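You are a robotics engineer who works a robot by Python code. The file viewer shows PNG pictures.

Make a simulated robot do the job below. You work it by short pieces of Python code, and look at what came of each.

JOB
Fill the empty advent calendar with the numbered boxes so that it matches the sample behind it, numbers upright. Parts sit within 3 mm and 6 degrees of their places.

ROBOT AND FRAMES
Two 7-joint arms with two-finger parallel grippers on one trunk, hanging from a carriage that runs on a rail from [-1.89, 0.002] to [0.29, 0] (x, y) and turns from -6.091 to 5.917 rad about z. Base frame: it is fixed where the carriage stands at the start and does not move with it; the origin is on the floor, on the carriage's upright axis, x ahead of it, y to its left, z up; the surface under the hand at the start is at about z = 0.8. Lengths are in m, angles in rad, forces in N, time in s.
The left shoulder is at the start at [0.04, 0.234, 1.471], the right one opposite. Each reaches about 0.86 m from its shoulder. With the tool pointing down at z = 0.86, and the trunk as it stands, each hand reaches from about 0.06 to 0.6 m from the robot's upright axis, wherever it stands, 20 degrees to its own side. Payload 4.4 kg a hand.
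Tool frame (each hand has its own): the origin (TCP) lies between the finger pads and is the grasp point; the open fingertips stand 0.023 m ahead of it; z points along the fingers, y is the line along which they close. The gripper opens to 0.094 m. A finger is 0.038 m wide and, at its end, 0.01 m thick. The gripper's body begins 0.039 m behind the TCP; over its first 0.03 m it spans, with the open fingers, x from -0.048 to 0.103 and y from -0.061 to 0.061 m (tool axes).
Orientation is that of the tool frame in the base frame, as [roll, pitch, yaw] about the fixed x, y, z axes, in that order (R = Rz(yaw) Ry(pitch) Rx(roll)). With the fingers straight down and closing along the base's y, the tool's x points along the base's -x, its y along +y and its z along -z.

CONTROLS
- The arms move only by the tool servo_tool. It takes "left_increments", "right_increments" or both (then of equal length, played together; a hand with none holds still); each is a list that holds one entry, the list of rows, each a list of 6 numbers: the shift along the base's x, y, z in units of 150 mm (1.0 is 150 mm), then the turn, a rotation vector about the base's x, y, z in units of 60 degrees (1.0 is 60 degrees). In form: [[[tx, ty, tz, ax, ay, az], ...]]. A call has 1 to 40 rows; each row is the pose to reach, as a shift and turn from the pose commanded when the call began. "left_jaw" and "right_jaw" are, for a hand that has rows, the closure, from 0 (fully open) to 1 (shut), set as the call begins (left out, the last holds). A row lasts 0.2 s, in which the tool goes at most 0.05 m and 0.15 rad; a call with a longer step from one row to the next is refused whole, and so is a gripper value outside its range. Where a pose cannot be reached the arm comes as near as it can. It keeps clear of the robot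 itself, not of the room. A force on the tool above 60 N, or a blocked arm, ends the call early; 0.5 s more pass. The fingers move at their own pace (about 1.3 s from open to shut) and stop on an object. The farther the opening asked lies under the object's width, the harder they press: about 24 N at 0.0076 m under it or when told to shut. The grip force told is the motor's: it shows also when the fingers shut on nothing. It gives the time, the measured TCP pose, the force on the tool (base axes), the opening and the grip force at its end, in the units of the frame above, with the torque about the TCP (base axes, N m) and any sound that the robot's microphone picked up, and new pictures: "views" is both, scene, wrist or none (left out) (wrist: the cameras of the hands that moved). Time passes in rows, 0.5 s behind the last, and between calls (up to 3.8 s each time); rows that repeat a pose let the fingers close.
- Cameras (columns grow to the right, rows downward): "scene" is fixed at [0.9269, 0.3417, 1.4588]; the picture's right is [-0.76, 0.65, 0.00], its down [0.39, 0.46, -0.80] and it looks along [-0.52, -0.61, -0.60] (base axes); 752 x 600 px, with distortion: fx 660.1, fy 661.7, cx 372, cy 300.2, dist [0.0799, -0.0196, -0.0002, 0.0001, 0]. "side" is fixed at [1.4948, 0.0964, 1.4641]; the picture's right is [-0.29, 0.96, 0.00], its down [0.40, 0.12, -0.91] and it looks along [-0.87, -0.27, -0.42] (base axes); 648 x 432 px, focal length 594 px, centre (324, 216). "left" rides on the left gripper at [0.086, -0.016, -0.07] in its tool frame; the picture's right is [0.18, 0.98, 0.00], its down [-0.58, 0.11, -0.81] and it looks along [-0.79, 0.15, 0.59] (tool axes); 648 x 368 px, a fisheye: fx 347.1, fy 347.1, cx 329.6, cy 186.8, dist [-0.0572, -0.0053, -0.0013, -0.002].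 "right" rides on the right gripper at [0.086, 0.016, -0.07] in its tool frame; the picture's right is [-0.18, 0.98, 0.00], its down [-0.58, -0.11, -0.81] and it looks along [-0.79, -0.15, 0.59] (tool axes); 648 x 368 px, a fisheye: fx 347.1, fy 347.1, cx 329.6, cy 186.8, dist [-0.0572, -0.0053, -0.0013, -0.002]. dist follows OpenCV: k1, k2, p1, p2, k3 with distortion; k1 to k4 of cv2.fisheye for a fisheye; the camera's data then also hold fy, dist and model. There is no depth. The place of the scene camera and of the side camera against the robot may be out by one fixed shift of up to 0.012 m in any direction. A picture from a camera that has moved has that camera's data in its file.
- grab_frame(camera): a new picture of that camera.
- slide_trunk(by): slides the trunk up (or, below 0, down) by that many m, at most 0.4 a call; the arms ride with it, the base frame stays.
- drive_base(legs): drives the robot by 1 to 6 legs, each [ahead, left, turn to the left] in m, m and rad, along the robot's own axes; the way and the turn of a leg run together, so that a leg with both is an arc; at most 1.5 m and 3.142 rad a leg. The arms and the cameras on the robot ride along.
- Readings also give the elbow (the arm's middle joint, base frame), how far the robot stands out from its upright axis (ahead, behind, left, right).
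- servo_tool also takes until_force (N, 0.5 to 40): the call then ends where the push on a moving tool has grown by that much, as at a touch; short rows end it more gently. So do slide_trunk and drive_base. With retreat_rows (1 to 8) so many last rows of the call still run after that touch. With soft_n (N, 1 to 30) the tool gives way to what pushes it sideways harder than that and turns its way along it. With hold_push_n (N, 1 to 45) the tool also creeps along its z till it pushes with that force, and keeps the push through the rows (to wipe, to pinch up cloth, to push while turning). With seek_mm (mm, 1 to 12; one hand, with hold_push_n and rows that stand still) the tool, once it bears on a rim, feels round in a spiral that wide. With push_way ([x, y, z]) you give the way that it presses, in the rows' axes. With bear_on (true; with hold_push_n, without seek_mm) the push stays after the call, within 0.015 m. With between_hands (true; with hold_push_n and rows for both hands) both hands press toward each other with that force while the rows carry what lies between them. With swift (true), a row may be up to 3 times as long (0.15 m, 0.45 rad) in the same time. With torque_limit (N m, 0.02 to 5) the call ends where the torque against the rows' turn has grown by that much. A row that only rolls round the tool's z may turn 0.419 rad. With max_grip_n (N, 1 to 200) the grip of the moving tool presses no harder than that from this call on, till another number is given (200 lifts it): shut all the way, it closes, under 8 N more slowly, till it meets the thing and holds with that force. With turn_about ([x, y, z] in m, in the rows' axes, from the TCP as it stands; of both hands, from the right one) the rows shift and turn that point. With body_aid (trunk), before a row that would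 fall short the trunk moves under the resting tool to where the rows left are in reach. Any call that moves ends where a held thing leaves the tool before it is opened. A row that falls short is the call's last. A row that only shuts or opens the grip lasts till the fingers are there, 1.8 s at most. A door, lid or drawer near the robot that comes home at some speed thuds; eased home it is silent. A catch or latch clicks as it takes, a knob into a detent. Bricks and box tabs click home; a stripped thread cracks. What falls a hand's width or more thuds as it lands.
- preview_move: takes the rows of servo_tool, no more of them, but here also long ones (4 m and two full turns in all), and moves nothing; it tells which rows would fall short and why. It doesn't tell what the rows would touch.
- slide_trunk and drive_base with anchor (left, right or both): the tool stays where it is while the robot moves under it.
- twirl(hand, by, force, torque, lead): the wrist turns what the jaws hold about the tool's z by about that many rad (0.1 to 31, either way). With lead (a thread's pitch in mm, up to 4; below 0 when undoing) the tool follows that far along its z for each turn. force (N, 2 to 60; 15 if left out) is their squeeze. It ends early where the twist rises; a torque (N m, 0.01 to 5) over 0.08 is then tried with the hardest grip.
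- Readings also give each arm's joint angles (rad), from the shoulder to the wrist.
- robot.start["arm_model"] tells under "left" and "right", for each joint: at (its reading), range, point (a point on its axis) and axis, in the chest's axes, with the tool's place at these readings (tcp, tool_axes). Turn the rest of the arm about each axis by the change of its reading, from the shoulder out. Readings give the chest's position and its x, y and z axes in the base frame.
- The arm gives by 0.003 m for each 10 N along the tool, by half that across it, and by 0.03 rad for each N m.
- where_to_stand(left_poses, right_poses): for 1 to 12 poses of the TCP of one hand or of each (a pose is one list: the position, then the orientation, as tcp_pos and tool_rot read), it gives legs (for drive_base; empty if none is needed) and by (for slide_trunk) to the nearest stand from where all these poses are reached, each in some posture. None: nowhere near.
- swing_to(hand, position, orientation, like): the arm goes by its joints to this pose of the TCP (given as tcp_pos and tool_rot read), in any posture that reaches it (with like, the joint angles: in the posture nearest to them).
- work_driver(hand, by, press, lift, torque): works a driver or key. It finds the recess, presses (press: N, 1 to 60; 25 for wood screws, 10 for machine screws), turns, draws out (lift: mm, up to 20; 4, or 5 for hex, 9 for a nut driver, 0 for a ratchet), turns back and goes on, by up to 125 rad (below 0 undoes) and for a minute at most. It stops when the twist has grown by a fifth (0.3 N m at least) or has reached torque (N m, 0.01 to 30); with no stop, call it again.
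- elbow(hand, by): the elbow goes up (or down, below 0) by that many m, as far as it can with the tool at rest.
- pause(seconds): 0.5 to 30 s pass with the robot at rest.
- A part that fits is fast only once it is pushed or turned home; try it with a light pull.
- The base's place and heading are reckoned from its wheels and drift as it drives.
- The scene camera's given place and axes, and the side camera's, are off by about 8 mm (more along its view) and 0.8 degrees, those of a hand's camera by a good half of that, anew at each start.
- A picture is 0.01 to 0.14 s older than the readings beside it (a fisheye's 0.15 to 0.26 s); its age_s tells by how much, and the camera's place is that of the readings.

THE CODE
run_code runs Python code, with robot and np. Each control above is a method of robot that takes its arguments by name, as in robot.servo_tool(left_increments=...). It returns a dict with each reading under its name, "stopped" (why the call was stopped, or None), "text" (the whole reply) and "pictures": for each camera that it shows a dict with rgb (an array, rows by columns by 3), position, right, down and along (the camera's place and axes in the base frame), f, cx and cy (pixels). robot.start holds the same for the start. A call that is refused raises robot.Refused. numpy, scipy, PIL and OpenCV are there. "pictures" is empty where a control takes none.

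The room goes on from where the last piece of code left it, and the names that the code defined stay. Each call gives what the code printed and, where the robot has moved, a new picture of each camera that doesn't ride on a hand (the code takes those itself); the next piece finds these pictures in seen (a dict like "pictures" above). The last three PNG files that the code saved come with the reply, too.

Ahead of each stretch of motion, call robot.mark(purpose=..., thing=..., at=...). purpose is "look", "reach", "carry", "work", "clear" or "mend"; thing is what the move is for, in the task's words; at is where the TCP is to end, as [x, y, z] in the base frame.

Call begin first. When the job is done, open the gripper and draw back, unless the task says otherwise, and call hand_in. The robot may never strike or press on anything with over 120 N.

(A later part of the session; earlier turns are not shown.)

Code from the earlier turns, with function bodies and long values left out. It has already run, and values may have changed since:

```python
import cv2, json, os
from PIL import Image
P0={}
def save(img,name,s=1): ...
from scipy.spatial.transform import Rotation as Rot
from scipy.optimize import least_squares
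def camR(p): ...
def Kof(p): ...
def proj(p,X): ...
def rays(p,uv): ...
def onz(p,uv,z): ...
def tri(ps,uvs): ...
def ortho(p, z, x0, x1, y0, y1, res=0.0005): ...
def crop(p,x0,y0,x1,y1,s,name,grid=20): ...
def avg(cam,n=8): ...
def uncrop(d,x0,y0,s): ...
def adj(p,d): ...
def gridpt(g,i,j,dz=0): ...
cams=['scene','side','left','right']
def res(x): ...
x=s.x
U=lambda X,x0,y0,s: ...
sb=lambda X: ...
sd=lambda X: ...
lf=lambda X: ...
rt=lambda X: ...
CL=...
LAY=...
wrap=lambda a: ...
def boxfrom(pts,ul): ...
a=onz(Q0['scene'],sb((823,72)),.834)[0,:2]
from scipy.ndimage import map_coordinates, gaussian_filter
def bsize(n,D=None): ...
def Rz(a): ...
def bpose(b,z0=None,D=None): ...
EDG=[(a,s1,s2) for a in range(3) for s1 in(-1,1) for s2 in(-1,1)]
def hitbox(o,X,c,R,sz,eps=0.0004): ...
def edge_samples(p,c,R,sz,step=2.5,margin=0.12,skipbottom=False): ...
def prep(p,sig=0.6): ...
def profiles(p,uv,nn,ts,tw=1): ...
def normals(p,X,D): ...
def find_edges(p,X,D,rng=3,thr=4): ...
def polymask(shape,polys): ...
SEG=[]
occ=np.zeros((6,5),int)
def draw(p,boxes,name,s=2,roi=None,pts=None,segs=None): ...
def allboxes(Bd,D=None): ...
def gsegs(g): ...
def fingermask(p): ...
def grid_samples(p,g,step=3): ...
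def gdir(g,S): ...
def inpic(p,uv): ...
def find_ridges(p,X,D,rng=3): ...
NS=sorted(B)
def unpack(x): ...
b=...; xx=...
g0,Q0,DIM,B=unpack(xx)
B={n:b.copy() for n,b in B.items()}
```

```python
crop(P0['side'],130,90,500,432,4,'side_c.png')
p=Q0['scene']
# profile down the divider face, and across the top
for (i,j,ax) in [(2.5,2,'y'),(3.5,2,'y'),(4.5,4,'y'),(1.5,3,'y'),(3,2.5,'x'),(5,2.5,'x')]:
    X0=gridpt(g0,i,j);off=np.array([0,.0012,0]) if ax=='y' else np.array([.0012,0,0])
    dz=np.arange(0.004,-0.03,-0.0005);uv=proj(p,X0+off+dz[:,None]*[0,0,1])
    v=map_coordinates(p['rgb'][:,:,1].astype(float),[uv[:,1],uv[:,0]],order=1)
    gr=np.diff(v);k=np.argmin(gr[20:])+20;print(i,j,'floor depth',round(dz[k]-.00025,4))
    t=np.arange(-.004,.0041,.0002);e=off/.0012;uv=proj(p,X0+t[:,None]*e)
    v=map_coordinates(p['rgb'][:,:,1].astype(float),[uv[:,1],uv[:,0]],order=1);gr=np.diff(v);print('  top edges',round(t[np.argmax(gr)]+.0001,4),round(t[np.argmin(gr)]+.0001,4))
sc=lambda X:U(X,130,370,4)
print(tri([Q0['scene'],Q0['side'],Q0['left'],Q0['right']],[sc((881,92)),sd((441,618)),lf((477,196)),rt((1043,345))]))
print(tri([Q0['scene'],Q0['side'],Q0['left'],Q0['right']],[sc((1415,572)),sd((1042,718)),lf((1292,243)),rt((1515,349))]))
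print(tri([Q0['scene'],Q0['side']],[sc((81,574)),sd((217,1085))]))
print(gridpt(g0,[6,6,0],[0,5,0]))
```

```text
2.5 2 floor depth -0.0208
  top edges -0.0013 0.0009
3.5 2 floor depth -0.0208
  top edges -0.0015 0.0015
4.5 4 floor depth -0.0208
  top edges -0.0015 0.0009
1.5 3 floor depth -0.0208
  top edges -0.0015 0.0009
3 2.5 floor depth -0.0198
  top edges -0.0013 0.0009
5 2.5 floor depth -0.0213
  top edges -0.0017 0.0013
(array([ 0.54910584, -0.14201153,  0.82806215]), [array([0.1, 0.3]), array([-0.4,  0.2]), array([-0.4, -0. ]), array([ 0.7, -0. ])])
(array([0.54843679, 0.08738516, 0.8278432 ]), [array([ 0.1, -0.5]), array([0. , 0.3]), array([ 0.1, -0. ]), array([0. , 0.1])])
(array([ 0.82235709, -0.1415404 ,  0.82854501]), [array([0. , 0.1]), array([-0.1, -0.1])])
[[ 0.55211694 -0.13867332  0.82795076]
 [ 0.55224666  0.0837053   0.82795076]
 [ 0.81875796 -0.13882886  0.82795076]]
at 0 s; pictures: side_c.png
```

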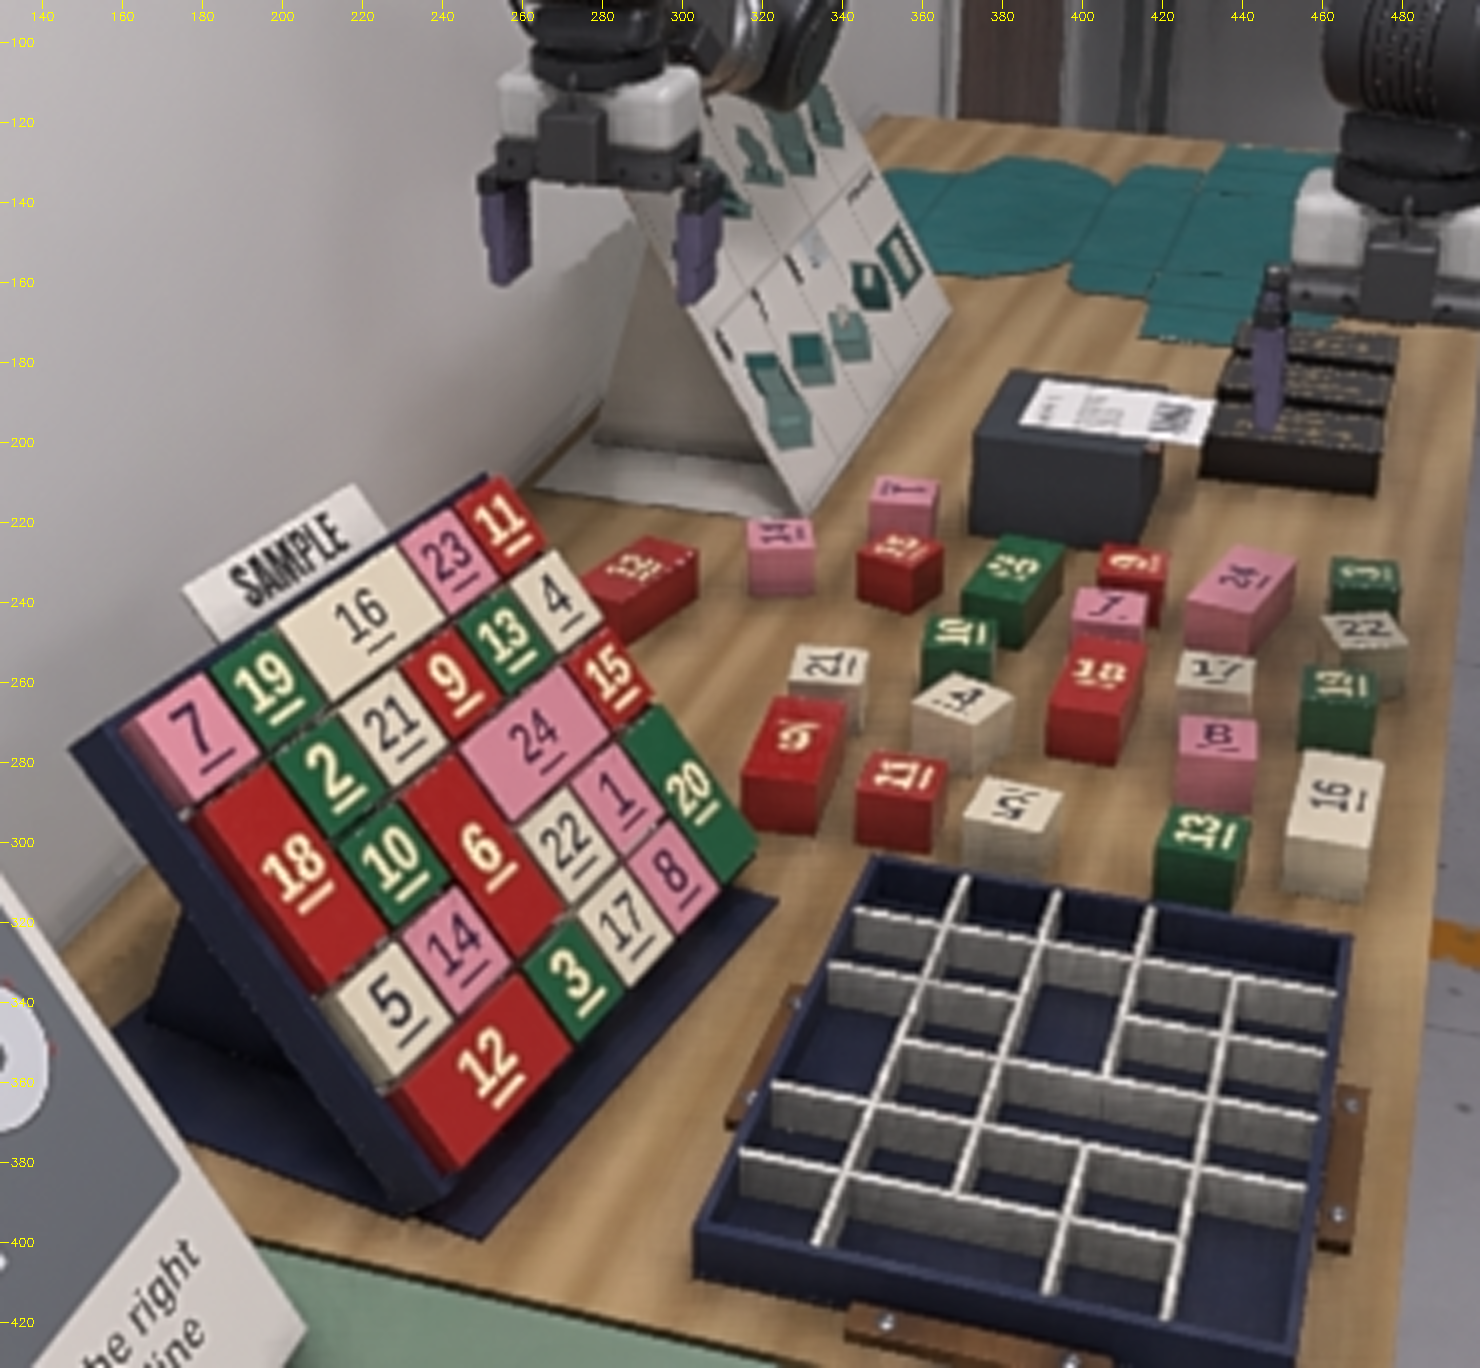

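```python
s4=lambda X:U(X,130,90,4);sm=lambda X:U(X,20,190,4)
SS=[Q0['scene'],Q0['side']]
print('sample TR',tri(SS,[sm((966,105)),s4((503,476))]))
print('sample TL',tri(SS,[sm((101,339)),s4((134,716))]))
print('sample BL',tri(SS,[sm((362,1060)),s4((453,1172))]))
print('sample BR',tri(SS,[sm((1183,735)),s4((757,852))]))
print('sign R',tri(SS,[sm((715,70)),s4((354,484))]),tri(SS,[sm((323,165)),s4((182,589))]))
print('card foot',tri(SS,[(476,247.5),s4((808,517))]))
print('card top',tri(SS,[(429,77),s4((600,150))]))
print('printer base',onz(Q0['side'],[s4((969,530)),s4((1140,548))],.803),onz(Q0['scene'],[sb((1098,290))],.803))
for z in(.85,.86,.87,.88):print(z,onz(Q0['side'],[s4((975,433)),s4((1160,452)),s4((1010,371)),s4((1205,445))],z).round(3).tolist())
print('perfume',onz(Q0['side'],[s4((1200,474)),s4((1375,496))],.803))
print('wall',onz(Q0['side'],[s4((535,478)),s4((45,970))],.803))
print('poster',onz(Q0['side'],[s4((307,1330))],.803))
AM=robot.start['arm_model']
def fk(arm,q,full=False):
    m=AM[arm];T=np.eye(4);pts=[];axs=[]
    for i in range(7):
        a=np.array(m['axis'][i]);a=a/np.linalg.norm(a);p=np.array(m['point'][i])
        pts.append(T[:3,:3]@p+T[:3,3]);axs.append(T[:3,:3]@a)
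        R=Rot.from_rotvec(a*(q[i]-m['at'][i])).as_matrix();A=np.eye(4);A[:3,:3]=R;A[:3,3]=p-R@p;T=T@A
    pos=T[:3,:3]@np.array(m['tcp'])+T[:3,3];R=T[:3,:3]@np.array(m['tool_axes']).T
    return (pos,R,np.array(pts),np.array(axs)) if full else (pos,R)
R0=np.diag([-1.,1,-1])
def Rt(psi):return Rz(psi)@R0
def ik(arm,pos,R,q0,it=60):
    q=np.array(q0,float);lim=np.array(AM[arm]['range'])
    for k in range(it):
        p,Rc,pts,axs=fk(arm,q,True);e=np.r_[pos-p,0.3*Rot.from_matrix(R@Rc.T).as_rotvec()]
        if np.linalg.norm(e)<2e-4:break
        J=np.vstack([np.cross(axs,p-pts).T,0.3*axs.T]);free=np.ones(7,bool)
        for _ in range(3):
            Jf=J*free;dq=Jf.T@np.linalg.solve(Jf@Jf.T+1e-4*np.eye(6),e)
            bad=((q+dq<lim[:,0])|(q+dq>lim[:,1]))&free&((q<lim[:,0]+1e-3)|(q>lim[:,1]-1e-3))
            if not bad.any():break
            free&=~bad
        q=np.clip(q+dq*min(1,0.3/np.abs(dq).max()),lim[:,0],lim[:,1])
    return q,np.linalg.norm(e)
cellc=lambda n,g=None:gridpt(g0 if g is None else g,LAY[n][0]+LAY[n][2]/2,LAY[n][1]+LAY[n][3]/2)
for arm in('left','right'):
    m=AM[arm];P=np.array(m['point']);print(arm,np.linalg.norm(P[3]-P[1]),np.linalg.norm(P[5]-P[3]),np.linalg.norm(np.array(m['tcp'])-P[5]))
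poses=[list(cellc(n)[:2])+[0.86,np.pi,0,np.pi] for n in (7,12,11,20)]+[list(B[n][:2])+[0.86,np.pi,0,np.pi] for n in (1,3,23,12,16)]
for k in('left_poses','right_poses'):
    try:print(robot.where_to_stand(**{k:poses})['text'])
    except Exception as e:print(e)
```

```text
sample TR (array([ 0.5443599 , -0.32876338,  1.00337596]), [array([0.1, 0.6]), array([-0.2, -0.4])])
sample TL (array([ 0.80052717, -0.37551783,  1.00247851]), [array([-0.1, -0.5]), array([0.1, 0.3])])
sample BL (array([ 0.82321816, -0.24124956,  0.83151491]), [array([0., 0.]), array([-0., -0.])])
sample BR (array([ 0.56440534, -0.19604663,  0.83030007]), [array([0.2, 1. ]), array([-0.4, -0.6])])
sign R (array([ 0.6068637 , -0.37488176,  1.01908572]), [array([0. , 0.1]), array([-0. , -0.1])]) (array([ 0.72440629, -0.39634325,  1.01900129]), [array([0.1, 0.4]), array([-0.1, -0.2])])
card foot (array([ 0.15027868, -0.2878279 ,  0.81144544]), [array([-0. , -0.3]), array([0.1, 0.2])])
card top (array([ 0.14876184, -0.42882517,  1.0565365 ]), [array([0.1, 7.4]), array([-1. , -4.5])])
printer base [[ 0.11973808 -0.1875023   0.803     ]
 [ 0.11364008 -0.07660427  0.803     ]] [[ 0.1278271  -0.07956241  0.803     ]]
0.85 [[0.069, -0.197, 0.85], [0.064, -0.074, 0.85], [-0.049, -0.197, 0.85], [0.044, -0.048, 0.85]]
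0.86 [[0.092, -0.192, 0.86], [0.087, -0.072, 0.86], [-0.024, -0.192, 0.86], [0.067, -0.046, 0.86]]
0.87 [[0.116, -0.187, 0.87], [0.111, -0.069, 0.87], [0.001, -0.188, 0.87], [0.091, -0.043, 0.87]]
0.88 [[0.139, -0.182, 0.88], [0.134, -0.066, 0.88], [0.027, -0.183, 0.88], [0.115, -0.041, 0.88]]
perfume [[-0.01613529 -0.05523113  0.803     ]
 [-0.01447959  0.06253405  0.803     ]]
wall [[ 0.12626698 -0.48880066  0.803     ]
 [ 0.71916517 -0.49460251  0.803     ]]
poster [[ 0.89089612 -0.272976    0.803     ]]
left 0.3758282985619896 0.3270088378010601 0.16200006172838333
right 0.37574233192441864 0.32698533606264363 0.16199999999999998
legs: [[0.151, -0.0002, 0.0], [0.0, 0.0, -1.047]]
by: -0.1
legs: [[0.2864, -0.0003, 0.0], [0.0, 0.0, 0.262]]
by: -0.2
at 0 s; pictures: scene, side
```

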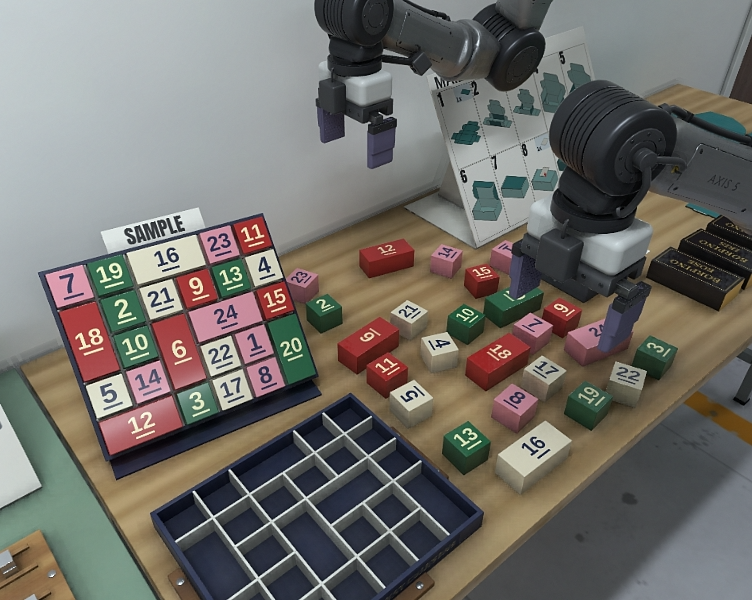

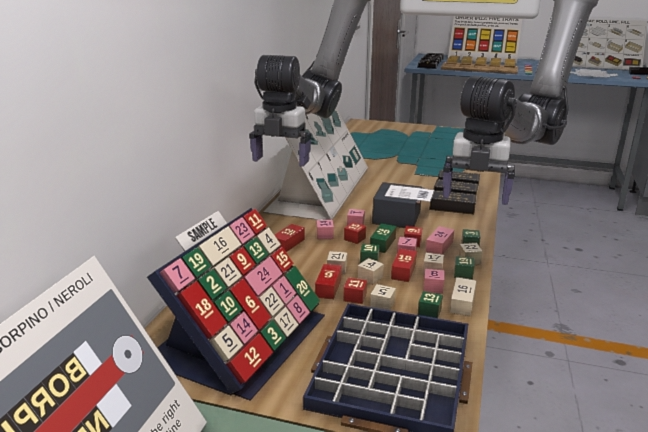

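```python
import time
def armparams(arm):
    m=AM[arm];A=np.array(m['axis']);A/=np.linalg.norm(A,axis=1)[:,None];return A,np.array(m['point']),np.array(m['at']),np.array(m['range'])
def fkb(arm,q):
    A,P,at,lim=armparams(arm);N=len(q);R=np.tile(np.eye(3),(N,1,1));t=np.zeros((N,3));pts=[];axs=[]
    for i in range(7):
        pts.append(R@P[i]+t);axs.append(R@A[i]);Ri=Rot.from_rotvec((q[:,i]-at[i])[:,None]*A[i]).as_matrix()
        t=t+np.einsum('nij,nj->ni',R,P[i]-Ri@P[i]);R=R@Ri
    return R@np.array(AM[arm]['tcp'])+t,R@np.array(AM[arm]['tool_axes']).T,np.stack(pts,1),np.stack(axs,1)
def ikb(arm,pos,it=70):
    # position + tool down; joint 7 free; null space pushes away from limits
    A,P,at,lim=armparams(arm);q=np.tile(at,(len(pos),1));q[:,5]+=0.3;q[:,3]-=0.2
    for k in range(it):
        p,R,pts,axs=fkb(arm,q);e=np.c_[pos-p,0.3*np.cross(R[:,:,2],[0,0,-1.])[:,:2]]
        J=np.concatenate([np.cross(axs,p[:,None]-pts),0.3*axs[:,:,:2]],2).transpose(0,2,1)
        Ji=J.transpose(0,2,1)@np.linalg.inv(J@J.transpose(0,2,1)+1e-4*np.eye(5))
        gq=0.15*(np.exp(-(q-lim[:,0])/0.25)-np.exp(-(lim[:,1]-q)/0.25))*(k<it-8)
        dq=np.einsum('nij,nj->ni',Ji,e-np.einsum('nij,nj->ni',J,gq))+gq
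        q=q+dq*np.minimum(1,0.25/np.abs(dq).max(1))[:,None]
    mar=np.minimum(q-lim[:,0],lim[:,1]-q)[:,:6].min(1);mar[np.linalg.norm(e,axis=1)>2e-3]=-1
    return q,mar,pts,R
T=np.array([list(cellc(n)[:2])+[z] for n in (7,12,11,20) for z in(.85,.91)]+[list(B[n][:2])+[z] for n in (1,3,23,12,16,24,19,14) for z in(.85,.91)])
t0=time.time();out=[]
for arm in('left','right'):
    S=[(bx,h,dz) for bx in(0.05,.1,.15,.2,.25,.285) for h in np.radians(np.arange(-90,91,15)) for dz in(0,-.05,-.1,-.15,-.2)]
    pos=np.vstack([(T-[bx,0,1.4717+dz])@Rz(h) for bx,h,dz in S])
    q,mar,pts,R=ikb(arm,pos);mm=mar.reshape(len(S),-1)
    for k in np.argsort(-mm.min(1))[:10]:print(arm,S[k][0],round(np.degrees(S[k][1])),S[k][2],round(mm[k].min(),2),mm[k].argmin())
    for k in np.argsort(-mm.min(1)):
        if abs(S[k][1])<.3:print('  small turn',S[k],mm[k].round(2));break
print(time.time()-t0)
```

```text
left 0.1 -60 0 0.37 17
left 0.25 -90 0 0.35 8
left 0.15 -60 0 0.33 8
left 0.15 -75 0 0.32 7
left 0.285 -90 -0.05 0.27 5
left 0.285 -90 0 0.26 8
left 0.1 -45 -0.05 0.26 21
left 0.15 -75 -0.05 0.25 17
left 0.1 -90 0 0.25 17
left 0.05 -75 0 0.24 17
  small turn (0.2, np.float64(-0.2617993877991494), -0.2) [ 0.43  0.35  0.33  0.35  0.35  0.41  0.33  0.34  0.04 -0.03  0.14 -0.01
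 -0.16 -0.12 -0.15 -0.17  0.14 -0.08  0.24  0.1   0.07 -0.08 -0.01 -0.06]
right 0.25 15 0 0.11 15
right 0.2 30 0 0.08 15
right 0.285 15 0 0.07 15
right 0.25 0 -0.05 0.06 23
right 0.15 45 0 0.06 15
right 0.2 30 -0.05 0.05 15
right 0.285 15 -0.05 0.03 15
right 0.1 60 0 0.02 15
right 0.25 30 0 0.01 15
right 0.15 30 0 -0.0 23
  small turn (0.25, np.float64(0.2617993877991494), 0) [0.63 0.57 0.37 0.49 0.68 0.52 0.59 0.47 0.5  0.54 0.45 0.48 0.43 0.37
 0.16 0.11 0.54 0.42 0.63 0.56 0.52 0.45 0.33 0.37]
12.546435594558716
at 0 s; pictures: none, as the robot has not moved
```

```python
T=np.array([list(cellc(n)[:2])+[z] for z in(.85,.91) for n in NS]+[list(B[n][:2])+[z] for z in(.85,.91) for n in NS])
arm='left'
S=[(bx,h,dz) for bx in(.12,.15,.18,.21,.25) for h in np.radians([-45,-52,-60,-68,-75]) for dz in(0,-.03,-.06)]
pos=np.vstack([(T-[bx,0,1.4717+dz])@Rz(h) for bx,h,dz in S])
q,mar,pts,R=ikb(arm,pos,120);mm=mar.reshape(len(S),-1);qq=q.reshape(len(S),-1,7)
for k in np.argsort(-mm.min(1))[:16]:print(S[k][0],round(np.degrees(S[k][1])),S[k][2],round(mm[k].min(),2),mm[k].argmin(),qq[k].min(0)[:6].round(2),qq[k].max(0)[:6].round(2))
def rowsto(dp,rv=(0,0,0)):return list(np.r_[np.array(dp)/0.15,np.array(rv)/np.radians(60)])
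r=robot.preview_move(right_increments=[[rowsto(np.array([0.04,-0.26,1.03])-robot.start['right_tcp_pos'])]])
print(r)
```

```text
0.12 -68 0 0.4 90 [-0.73  0.08 -1.36  0.88 -0.28 -1.55] [ 0.46  1.01  0.52  2.11  0.71 -0.87]
0.12 -60 0 0.4 90 [-0.59  0.01 -1.42  0.74 -0.25 -1.56] [ 0.55  0.91  0.33  2.11  0.69 -0.97]
0.15 -68 0 0.38 43 [-0.77  0.02 -1.41  1.03 -0.31 -1.56] [ 0.49  1.02  0.51  2.11  0.71 -0.91]
0.15 -60 0 0.35 48 [-0.63 -0.05 -1.46  0.89 -0.3  -1.57] [ 0.56  0.94  0.28  2.1   0.7  -0.98]
0.18 -68 0 0.34 43 [-0.81 -0.05 -1.46  1.08 -0.35 -1.58] [ 0.51  0.98  0.49  2.11  0.7  -0.96]
0.15 -75 0 0.32 43 [-0.83  0.08 -1.36  1.09 -0.33 -1.55] [ 0.41  1.06  0.72  2.12  0.71 -0.87]
0.12 -52 0 0.32 59 [-0.5  -0.08 -1.47  0.49 -0.23 -1.57] [ 0.65  0.83  0.17  2.11  0.68 -1.07]
0.15 -52 -0.03 0.31 90 [-0.46 -0.09 -1.53  0.86 -0.3  -1.68] [ 0.69  0.9   0.09  2.2   0.75 -1.13]
0.15 -60 -0.03 0.31 90 [-0.67 -0.02 -1.5   1.05 -0.32 -1.67] [ 0.62  1.    0.27  2.21  0.77 -1.04]
0.12 -52 -0.03 0.3 90 [-0.51 -0.03 -1.5   0.75 -0.25 -1.66] [ 0.68  0.89  0.14  2.21  0.75 -1.12]
0.15 -68 -0.03 0.3 79 [-0.8   0.04 -1.45  1.16 -0.34 -1.65] [ 0.55  1.08  0.53  2.21  0.77 -0.96]
0.18 -60 -0.03 0.3 87 [-0.71 -0.09 -1.53  1.07 -0.37 -1.68] [ 0.63  0.97  0.24  2.21  0.77 -1.07]
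0.18 -68 -0.03 0.3 87 [-0.84 -0.02 -1.5   1.22 -0.38 -1.67] [ 0.57  1.03  0.52  2.22  0.77 -1.02]
0.12 -68 -0.03 0.3 90 [-0.79  0.11 -1.4   1.03 -0.3  -1.63] [ 0.53  0.98  0.54  2.22  0.77 -0.92]
0.12 -60 -0.03 0.3 90 [-0.63  0.04 -1.46  0.92 -0.27 -1.65] [ 0.6   0.97  0.31  2.22  0.77 -1.02]
0.18 -60 0 0.29 48 [-0.67 -0.11 -1.5   0.92 -0.34 -1.58] [ 0.56  0.92  0.24  2.11  0.7  -1.01]
{'stopped': None, 'text': 'every row is in reach', 'every row is in reach': '', 'pictures': {}}
at 0 s; pictures: scene, side
```

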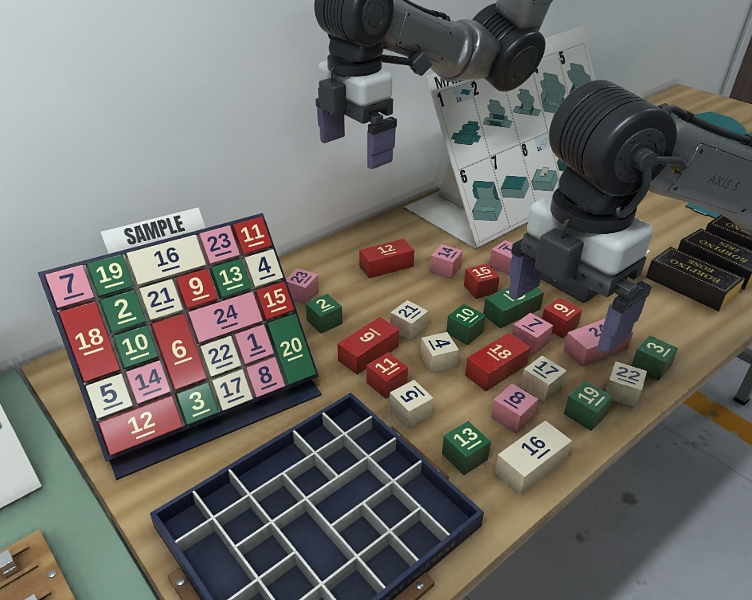

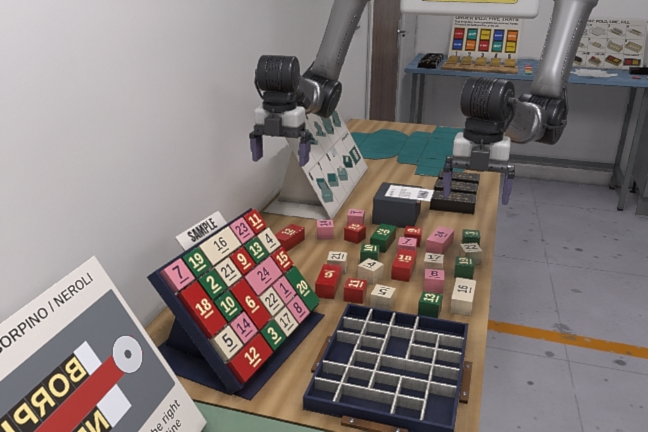

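```python
def drawtool(p,tcp,R,roi,s,name,wc=None):
    segs=[]
    for z,rad in[(-0.162,0.05),(-0.162,0.07)]:
        a=np.linspace(0,2*np.pi,25);P=tcp+np.c_[rad*np.cos(a),rad*np.sin(a),np.full(25,z)]@R.T;segs+=list(zip(P[:-1],P[1:]))
    bx=[(tcp+R@[0.0275,0,-0.054],R,np.array([.151,.122,.03]))]+[(tcp+R@[0,sg*0.052,0.018],R,np.array([.038,.01,.01])) for sg in(-1,1)]
    draw(p,bx,name,s,roi,segs=segs)
L0=np.array(robot.start['left_tcp_pos']);Rr0=np.array(robot.start['right_tcp_pos'])
drawtool(Q0['scene'],L0,R0,(490,60,752,370),4,'w1.png')
drawtool(Q0['side'],L0,R0,(420,40,590,220),6,'w2.png')
drawtool(Q0['scene'],Rr0,R0,(290,0,470,180),6,'w3.png')
```

```text
at 0 s; pictures: w1.png, w2.png, w3.png
```

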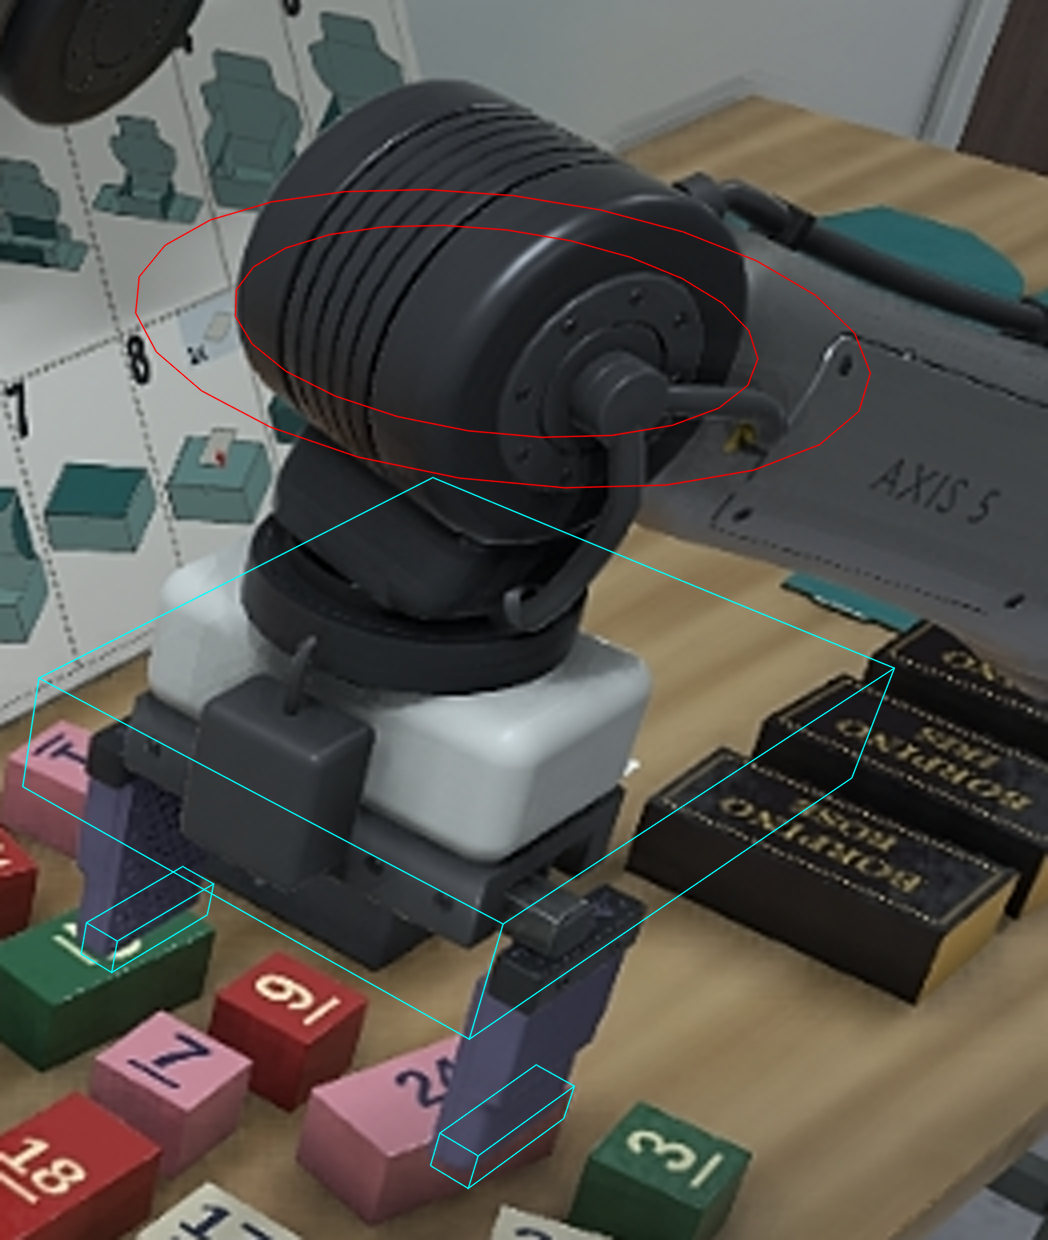

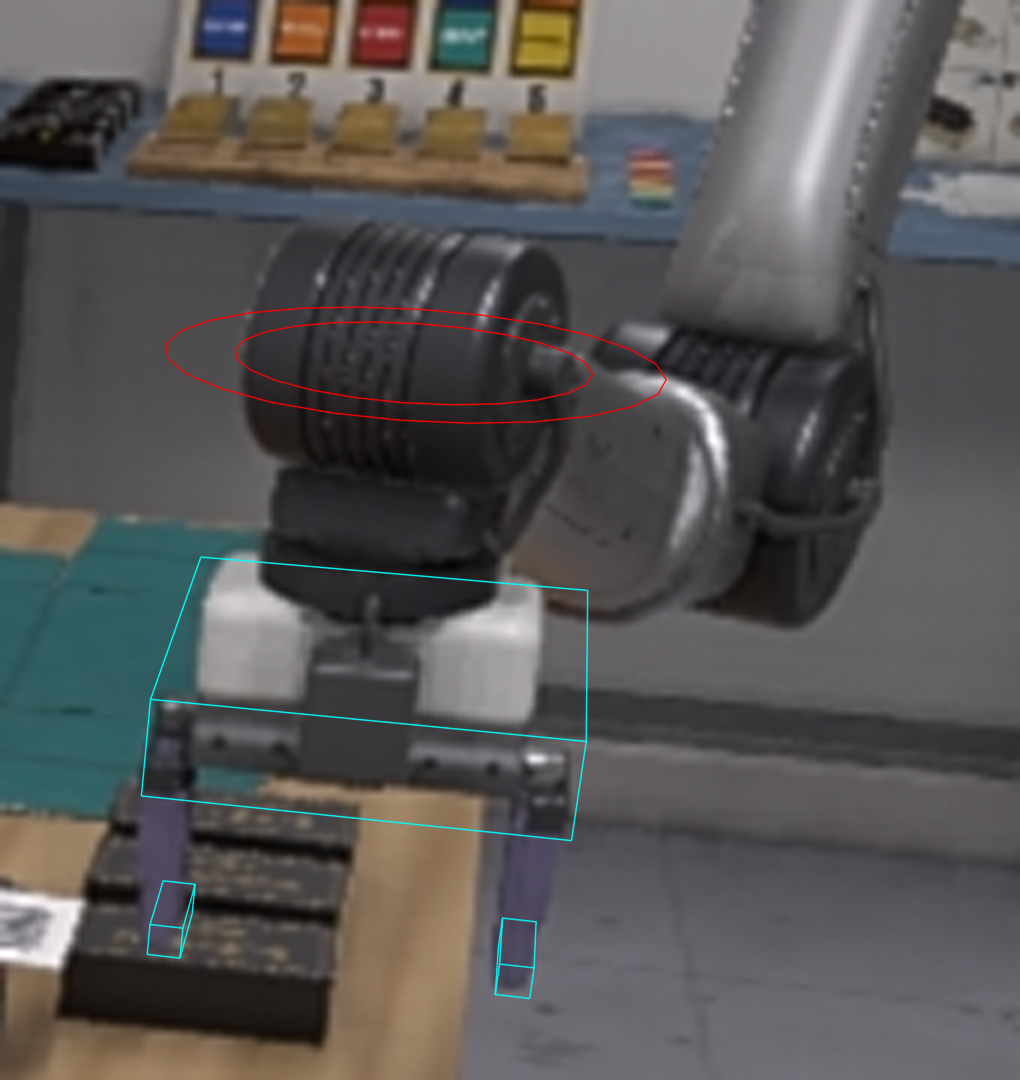

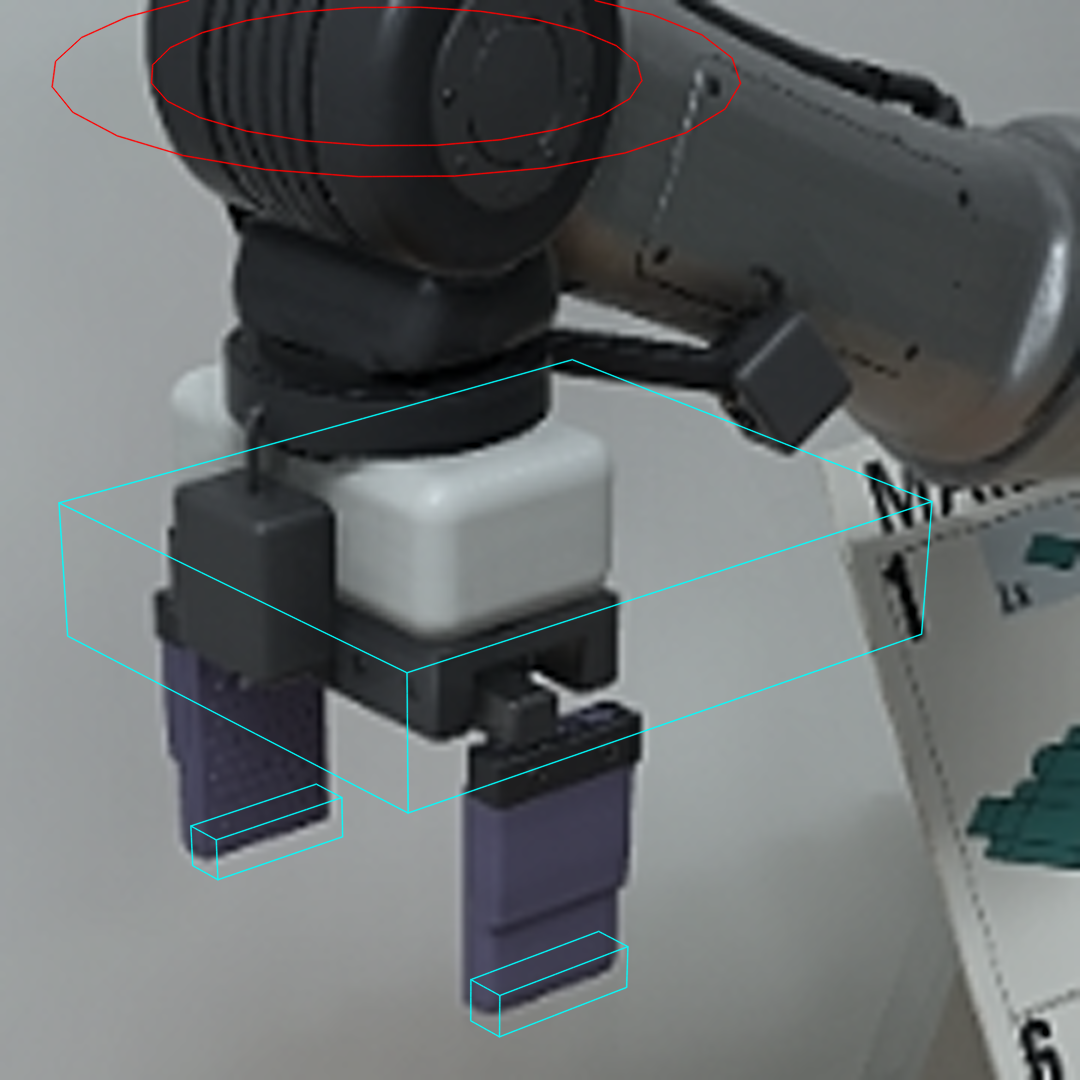

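```python
BX,HD=0.15,np.radians(-65)
T=np.array([list(cellc(n)[:2])+[.87] for n in NS]+[list(B[n][:2])+[.87] for n in NS])
q,mar,pts,R=ikb('left',(T-[BX,0,1.4717])@Rz(HD),150)
psi_of=lambda R:np.arctan2(-R[...,1,0],-R[...,0,0])
neutral=wrap(psi_of(Rz(HD)@R)-q[:,6])   # q7 axis is +z for the left arm
NC=dict(zip(NS,neutral[:24]));NB=dict(zip(NS,wrap(neutral[24:]+1.5)-1.5))
print({n:(round(np.degrees(NC[n])),round(np.degrees(NB[n]))) for n in NS})
def rect(c,a,sx,sy):return np.array(c)[:2]+(np.array([[1,1],[-1,1],[-1,-1],[1,-1]])*[sx/2,sy/2])@Rz(a)[:2,:2].T
def pdist(A,Bq):
    def pd(P,Qq):
        e=np.roll(Qq,-1,0)-Qq;d=P[:,None]-Qq[None];t=np.clip((d*e).sum(2)/(e*e).sum(1),0,1);return np.linalg.norm(d-t[...,None]*e,axis=2).min()
    if cv2.intersectConvexConvex((A*1e3).astype(np.float32),(Bq*1e3).astype(np.float32))[0]>0:return -0.001
    return min(pd(A,Bq),pd(Bq,A))
def fingers(c,psi,op):return [rect(np.array(c)[:2]+Rz(psi)[:2,1]*s*(op/2+.005),psi,.038,.010) for s in(-1,1)]
OPEN=0.056
FC={}
for n in NS:
    for ax in(0,1):
        F=fingers(B[n],B[n][2]+ax*np.pi/2,OPEN)
        FC[n,ax]={m:min(pdist(f,rect(B[m],B[m][2],*bsize(m)[:2])) for f in F) for m in NS if m!=n}
        FC[n,ax]={m:d for m,d in FC[n,ax].items() if d<0.007}
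def nbrs(n,ax):
    c,r,w,h=LAY[n];o=set()
    cells=[(i,j) for i in range(c,c+w) for j in(r-1,r+h)] if ax==0 else [(i,j) for i in(c-1,c+w) for j in range(r,r+h)]
    return {int(occ[i,j]) for i,j in cells if 0<=i<6 and 0<=j<5}
OPT={}
for n in NS:
    c,r,w,h=LAY[n];OPT[n]=[]
    for pp in(0,-90,90):
        ax=0 if pp==0 else 1
        if (w==2 and ax==1) or (h==2 and ax==0) or (pp==90 and r==0):continue
        pk=NB[n]+wrap(np.radians(pp)+B[n][2]-NB[n])
        if abs(pk-NB[n])>2.25 or abs(np.radians(pp)-NC[n])>2.25:continue
        if n in(2,23,6) and np.cos(pk)<-0.1:continue      # camera toward the sample
        OPT[n].append((pp,ax,pk))
    print(n,[(pp,round(np.degrees(pk)),{m:round(d*1e3) for m,d in FC[n,ax].items()}) for pp,ax,pk in OPT[n]])
```

```text
{1: (-73, -146), 2: (-56, -107), 3: (-48, -149), 4: (-91, -118), 5: (-40, -105), 6: (-59, -109), 7: (-48, -133), 8: (-61, -127), 9: (-74, -137), 10: (-53, -126), 11: (-92, -106), 12: (-39, -128), 13: (-83, -111), 14: (-48, -138), 15: (-90, -138), 16: (-71, -132), 17: (-54, -133), 18: (-45, -126), 19: (-58, -142), 20: (-80, -135), 21: (-65, -120), 22: (-64, -147), 23: (-84, -105), 24: (-75, -141)}
1 [(0, -174, {}), (-90, -264, {})]
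2 [(0, -4, {}), (-90, -94, {})]
3 [(-90, -83, {})]
4 [(0, -113, {}), (-90, -203, {18: 5})]
5 [(-90, -5, {11: 0})]
6 [(-90, 5, {11: 3})]
7 [(0, -86, {9: 4, 18: 1}), (-90, -176, {20: 6, 24: 5})]
8 [(0, -84, {}), (-90, -174, {16: 5})]
9 [(-90, -86, {7: 4})]
10 [(-90, -83, {})]
11 [(0, 2, {5: 1, 6: 2}), (-90, -88, {})]
12 [(0, -15, {})]
13 [(0, -4, {16: -1}), (-90, -94, {})]
14 [(-90, -70, {})]
15 [(0, -17, {}), (-90, -107, {})]
16 []
17 [(0, -88, {}), (-90, -178, {18: 2})]
18 [(-90, -181, {17: 3})]
19 [(-90, -85, {22: 5})]
20 [(-90, -186, {7: 6})]
21 [(0, 8, {}), (-90, -82, {6: 0})]
22 [(0, -67, {19: 7}), (-90, -157, {})]
23 [(0, 23, {}), (-90, -67, {})]
24 [(0, -13, {9: 4})]
at 0 s; pictures: none, as the robot has not moved
```

```python
for n in NS:
    c,r,w,h=LAY[n];OPT[n]=[]
    for pp in(0,-90):
        ax=0 if pp==0 else 1
        if (w==2 and ax==1) or (h==2 and ax==0):continue
        pk=NB[n]+wrap(np.radians(pp)+B[n][2]-NB[n])
        if abs(pk-NB[n])>(2.35 if w*h==2 or n==5 else 2.0):continue
        if n in(2,23,6) and np.cos(pk)<-0.1:continue
        OPT[n].append((pp,ax,pk))
NBR={(n,ax):nbrs(n,ax) for n in NS for ax in(0,1)}
def nearside(n,pp):
    c,r,w,h=LAY[n];cells=[(c+w,j) for j in range(r,r+h)] if pp==0 else [(i,r+h) for i in range(c,c+w)]
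    return {int(occ[i,j]) for i,j in cells if 0<=i<6 and 0<=j<5}
NEAR={(n,pp):nearside(n,pp) for n in NS for pp in(0,-90)}
def cost(order,ch,det=False):
    done=set();c=0;ps=HD;L=[]
    for n in order:
        pp,ax,pk=OPT[n][ch[n]];drop=bool(NBR[n,ax]&done);cl=min([d for m,d in FC[n,ax].items() if m not in done]+[.007])
        c+=drop*(1.0+0.5*(LAY[n][2]*LAY[n][3]==2))+0.2*(abs(pk-ps)+abs(np.radians(pp)-pk))+0.2*bool(NEAR[n,pp]&done)+(0.007-cl)*500
        L.append((n,pp,round(np.degrees(pk)),drop,round(cl*1e3),bool(NEAR[n,pp]&done)));ps=np.radians(pp);done.add(n)
    return L if det else c
import random
best=None
for rep in range(4):
    random.seed(rep);order=[11]+[n for n in NS if n!=11];ch={n:len(OPT[n])-1 for n in NS};cur=cost(order,ch)
    for k in range(22000):
        Tm=0.5*(1-k/22000)**2+0.005;o=order[:];c2=dict(ch)
        n=random.choice(NS)
        if random.random()<.8 and n!=11:o.remove(n);o.insert(random.randint(1,23),n)
        if random.random()<.4:c2[n]=random.randrange(len(OPT[n]))
        v=cost(o,c2)
        if v<cur or random.random()<np.exp((cur-v)/Tm):order,ch,cur=o,c2,v
    print(cur)
    if best is None or cur<best[0]:best=(cur,order,ch)
for l in cost(best[1],best[2],True):print(l)
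```

```text
18.167743817320645
18.167743817320645
18.203444167201923
18.8291032214057
(11, -90, -88, False, 7, False)
(7, -90, -176, False, 5, False)
(3, -90, -83, False, 7, False)
(17, 0, -88, False, 7, False)
(16, 0, -1, False, 7, False)
(6, -90, 5, False, 7, True)
(18, -90, -181, False, 7, False)
(9, -90, -86, False, 7, False)
(4, -90, -203, False, 7, False)
(22, -90, -157, True, 7, True)
(15, -90, -107, False, 7, False)
(20, -90, -186, False, 7, False)
(1, 0, -174, False, 7, True)
(2, 0, -4, False, 7, False)
(12, 0, -15, False, 7, True)
(13, 0, -4, False, 7, True)
(24, 0, -13, True, 7, True)
(5, -90, -5, False, 7, True)
(23, -90, -67, True, 7, True)
(10, -90, -83, True, 7, False)
(19, -90, -85, True, 7, True)
(21, -90, -82, True, 7, True)
(14, -90, -70, True, 7, True)
(8, 0, -84, True, 7, True)
at 0 s; pictures: none, as the robot has not moved
```

```python
PLAN=[(n,OPT[n][best[2][n]]) for n in best[1]]
def Rof(rpy):return Rot.from_euler('xyz',rpy).as_matrix()
ST=robot.start;LOG=[]
def show(r,arm='left'):
    R=Rof(r[arm+'_tool_rot'])
    print('t',r['clock'],'stop',r['stopped'],'tcp',r[arm+'_tcp_pos'],'psi %.2f'%np.degrees(psi_of(R)),'tilt',np.degrees(R[:2,2]).round(2),'F',r[arm+'_force'],'open',r[arm+'_opening'],r[arm+'_finger_force'],'q',r[arm+'_joint angles'],'elb',r[arm+'_elbow'],'chest',r['chest position'])
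    extra=[l for l in r['text'].split('\n') if not l.startswith(('left_','right_','clock','trunk travel','robot x','stands out','chest'))]
    if extra:print('   ',extra)
def ease(n):
    t=np.arange(1,n+1)/n;return t*t*(3-2*t)*0.5+0.5*t
def line(dp,rv,n,a=0,b=1):
    return [rowsto(np.array(dp)*s,np.array(rv)*s) for s in ease(n)]
Rgoal=np.array([0.04,-0.26,1.03]);Lgoal=np.r_[(Rz(-HD)@np.r_[B[11][:2]-[BX,0],0])[:2],0.97]
print(Lgoal)
dR=(Rgoal-Rr0);dL=Lgoal-L0;rvL=np.array([0,0,B[11][2]-np.pi/2-HD])
print(robot.preview_move(left_increments=[line(dL,rvL,12)],right_increments=[line(dR,(0,0,0),12)])['text'])
robot.mark(purpose='reach',thing='box 11',at=list(L0+.6*dL))
r=robot.servo_tool(left_increments=[line(dL*.6,rvL*.6,7)],right_increments=[line(dR*.6,(0,0,0),7)],left_jaw=1-0.062/0.094)
show(r);show(r,'right');print(r['stands out'])
```

```text
[0.27106768 0.24323872 0.97      ]
every row is in reach
t 1.9 stop None tcp [0.3409, 0.1745, 1.0055] psi -13.73 tilt [0.19 0.05] F [0.1, -0.6, 0.2] open 0.0619 0.1 q [-0.086, 0.15, -0.298, 2.004, 0.122, -1.873, 0.11] elb [0.0398, 0.2789, 1.099] chest [0.0001, -0.0004, 1.4717]
    ["left joints allow a turn about the tool's z of: [4.538, -1.047]", "right joints allow a turn about the tool's z of: [1.047, -4.189]"]
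t 1.9 stop None tcp [0.1767, -0.29, 1.0436] psi 0.03 tilt [-0.    0.03] F [0.8, -0.1, 0.0] open 0.0939 0.0 q [-0.62, 0.236, 0.086, 2.438, 0.248, -1.812, 0.129] elb [-0.1449, -0.3247, 1.1585] chest [0.0001, -0.0004, 1.4717]
    ["left joints allow a turn about the tool's z of: [4.538, -1.047]", "right joints allow a turn about the tool's z of: [1.047, -4.189]"]
[0.391, 0.212, 0.345, 0.387]
at 2 s; pictures: scene, side
```

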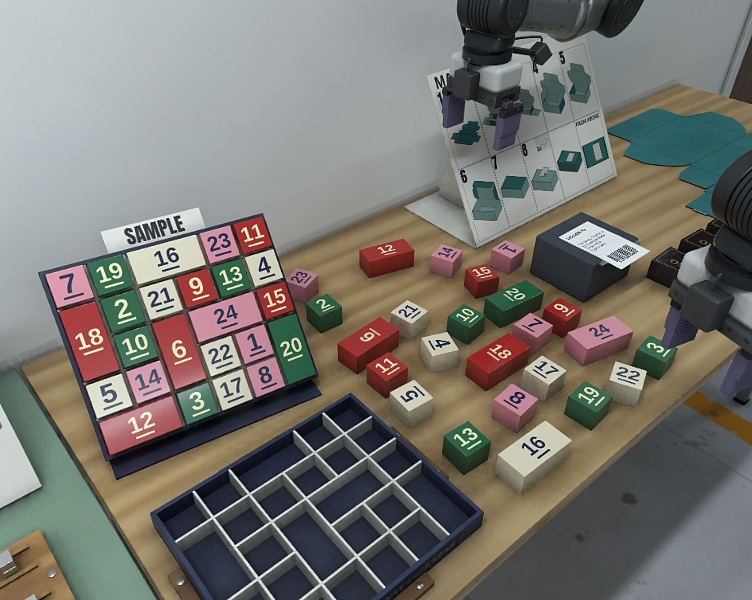

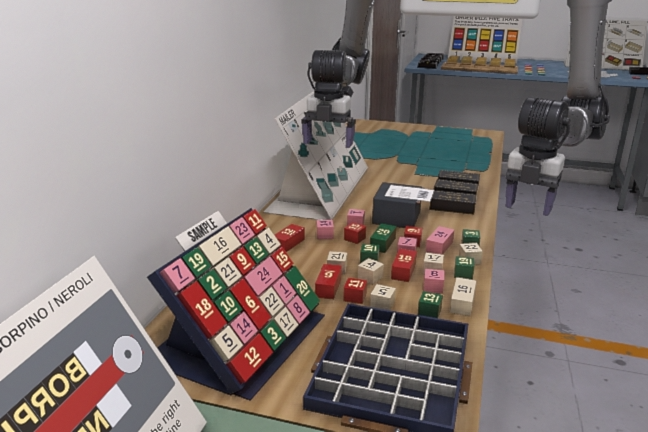

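```python
Rg2=np.array([0.06,-0.26,1.0]);dR2=Rg2-(Rr0+.6*dR)
print(robot.preview_move(left_increments=[line(dL*.4,rvL*.4,5)],right_increments=[line(dR2,(0,0,0),5)])['text'])
P1={c:avg(c,6) for c in('scene','side','right')}
robot.mark(purpose='reach',thing='box 11',at=list(Lgoal))
r=robot.servo_tool(left_increments=[line(dL*.4,rvL*.4,5)],right_increments=[line(dR2,(0,0,0),5)])
show(r);show(r,'right');print(r['stands out'],r['robot x, y, heading'])
P2={c:avg(c,6) for c in('scene','side','left','right')}
save(P2['left']['rgb'],'l.png',2)
```

```text
every row is in reach
t 3.4 stop None tcp [0.27, 0.2449, 0.9699] psi -23.30 tilt [ 0.12 -0.01] F [0.0, 0.7, 0.1] open 0.0619 0.0 q [-0.309, 0.337, -0.227, 2.079, 0.243, -1.688, -0.051] elb [-0.0397, 0.3521, 1.1218] chest [0.0001, -0.0004, 1.4717]
    ["left joints allow a turn about the tool's z of: [4.538, -1.571]", "right joints allow a turn about the tool's z of: [0.698, -4.538]"]
t 3.4 stop None tcp [0.0604, -0.2608, 1.0007] psi 0.03 tilt [-0.    0.03] F [0.0, -0.4, -0.1] open 0.0939 0.2 q [-1.004, 0.15, 0.012, 2.416, 0.091, -1.408, 0.105] elb [-0.2563, -0.2905, 1.2468] chest [0.0001, -0.0004, 1.4717]
    ["left joints allow a turn about the tool's z of: [4.538, -1.571]", "right joints allow a turn about the tool's z of: [0.698, -4.538]"]
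[0.321, 0.326, 0.421, 0.347] [-0.0028, 0.003, -0.004]
at 3 s; pictures: scene, side, l.png
```

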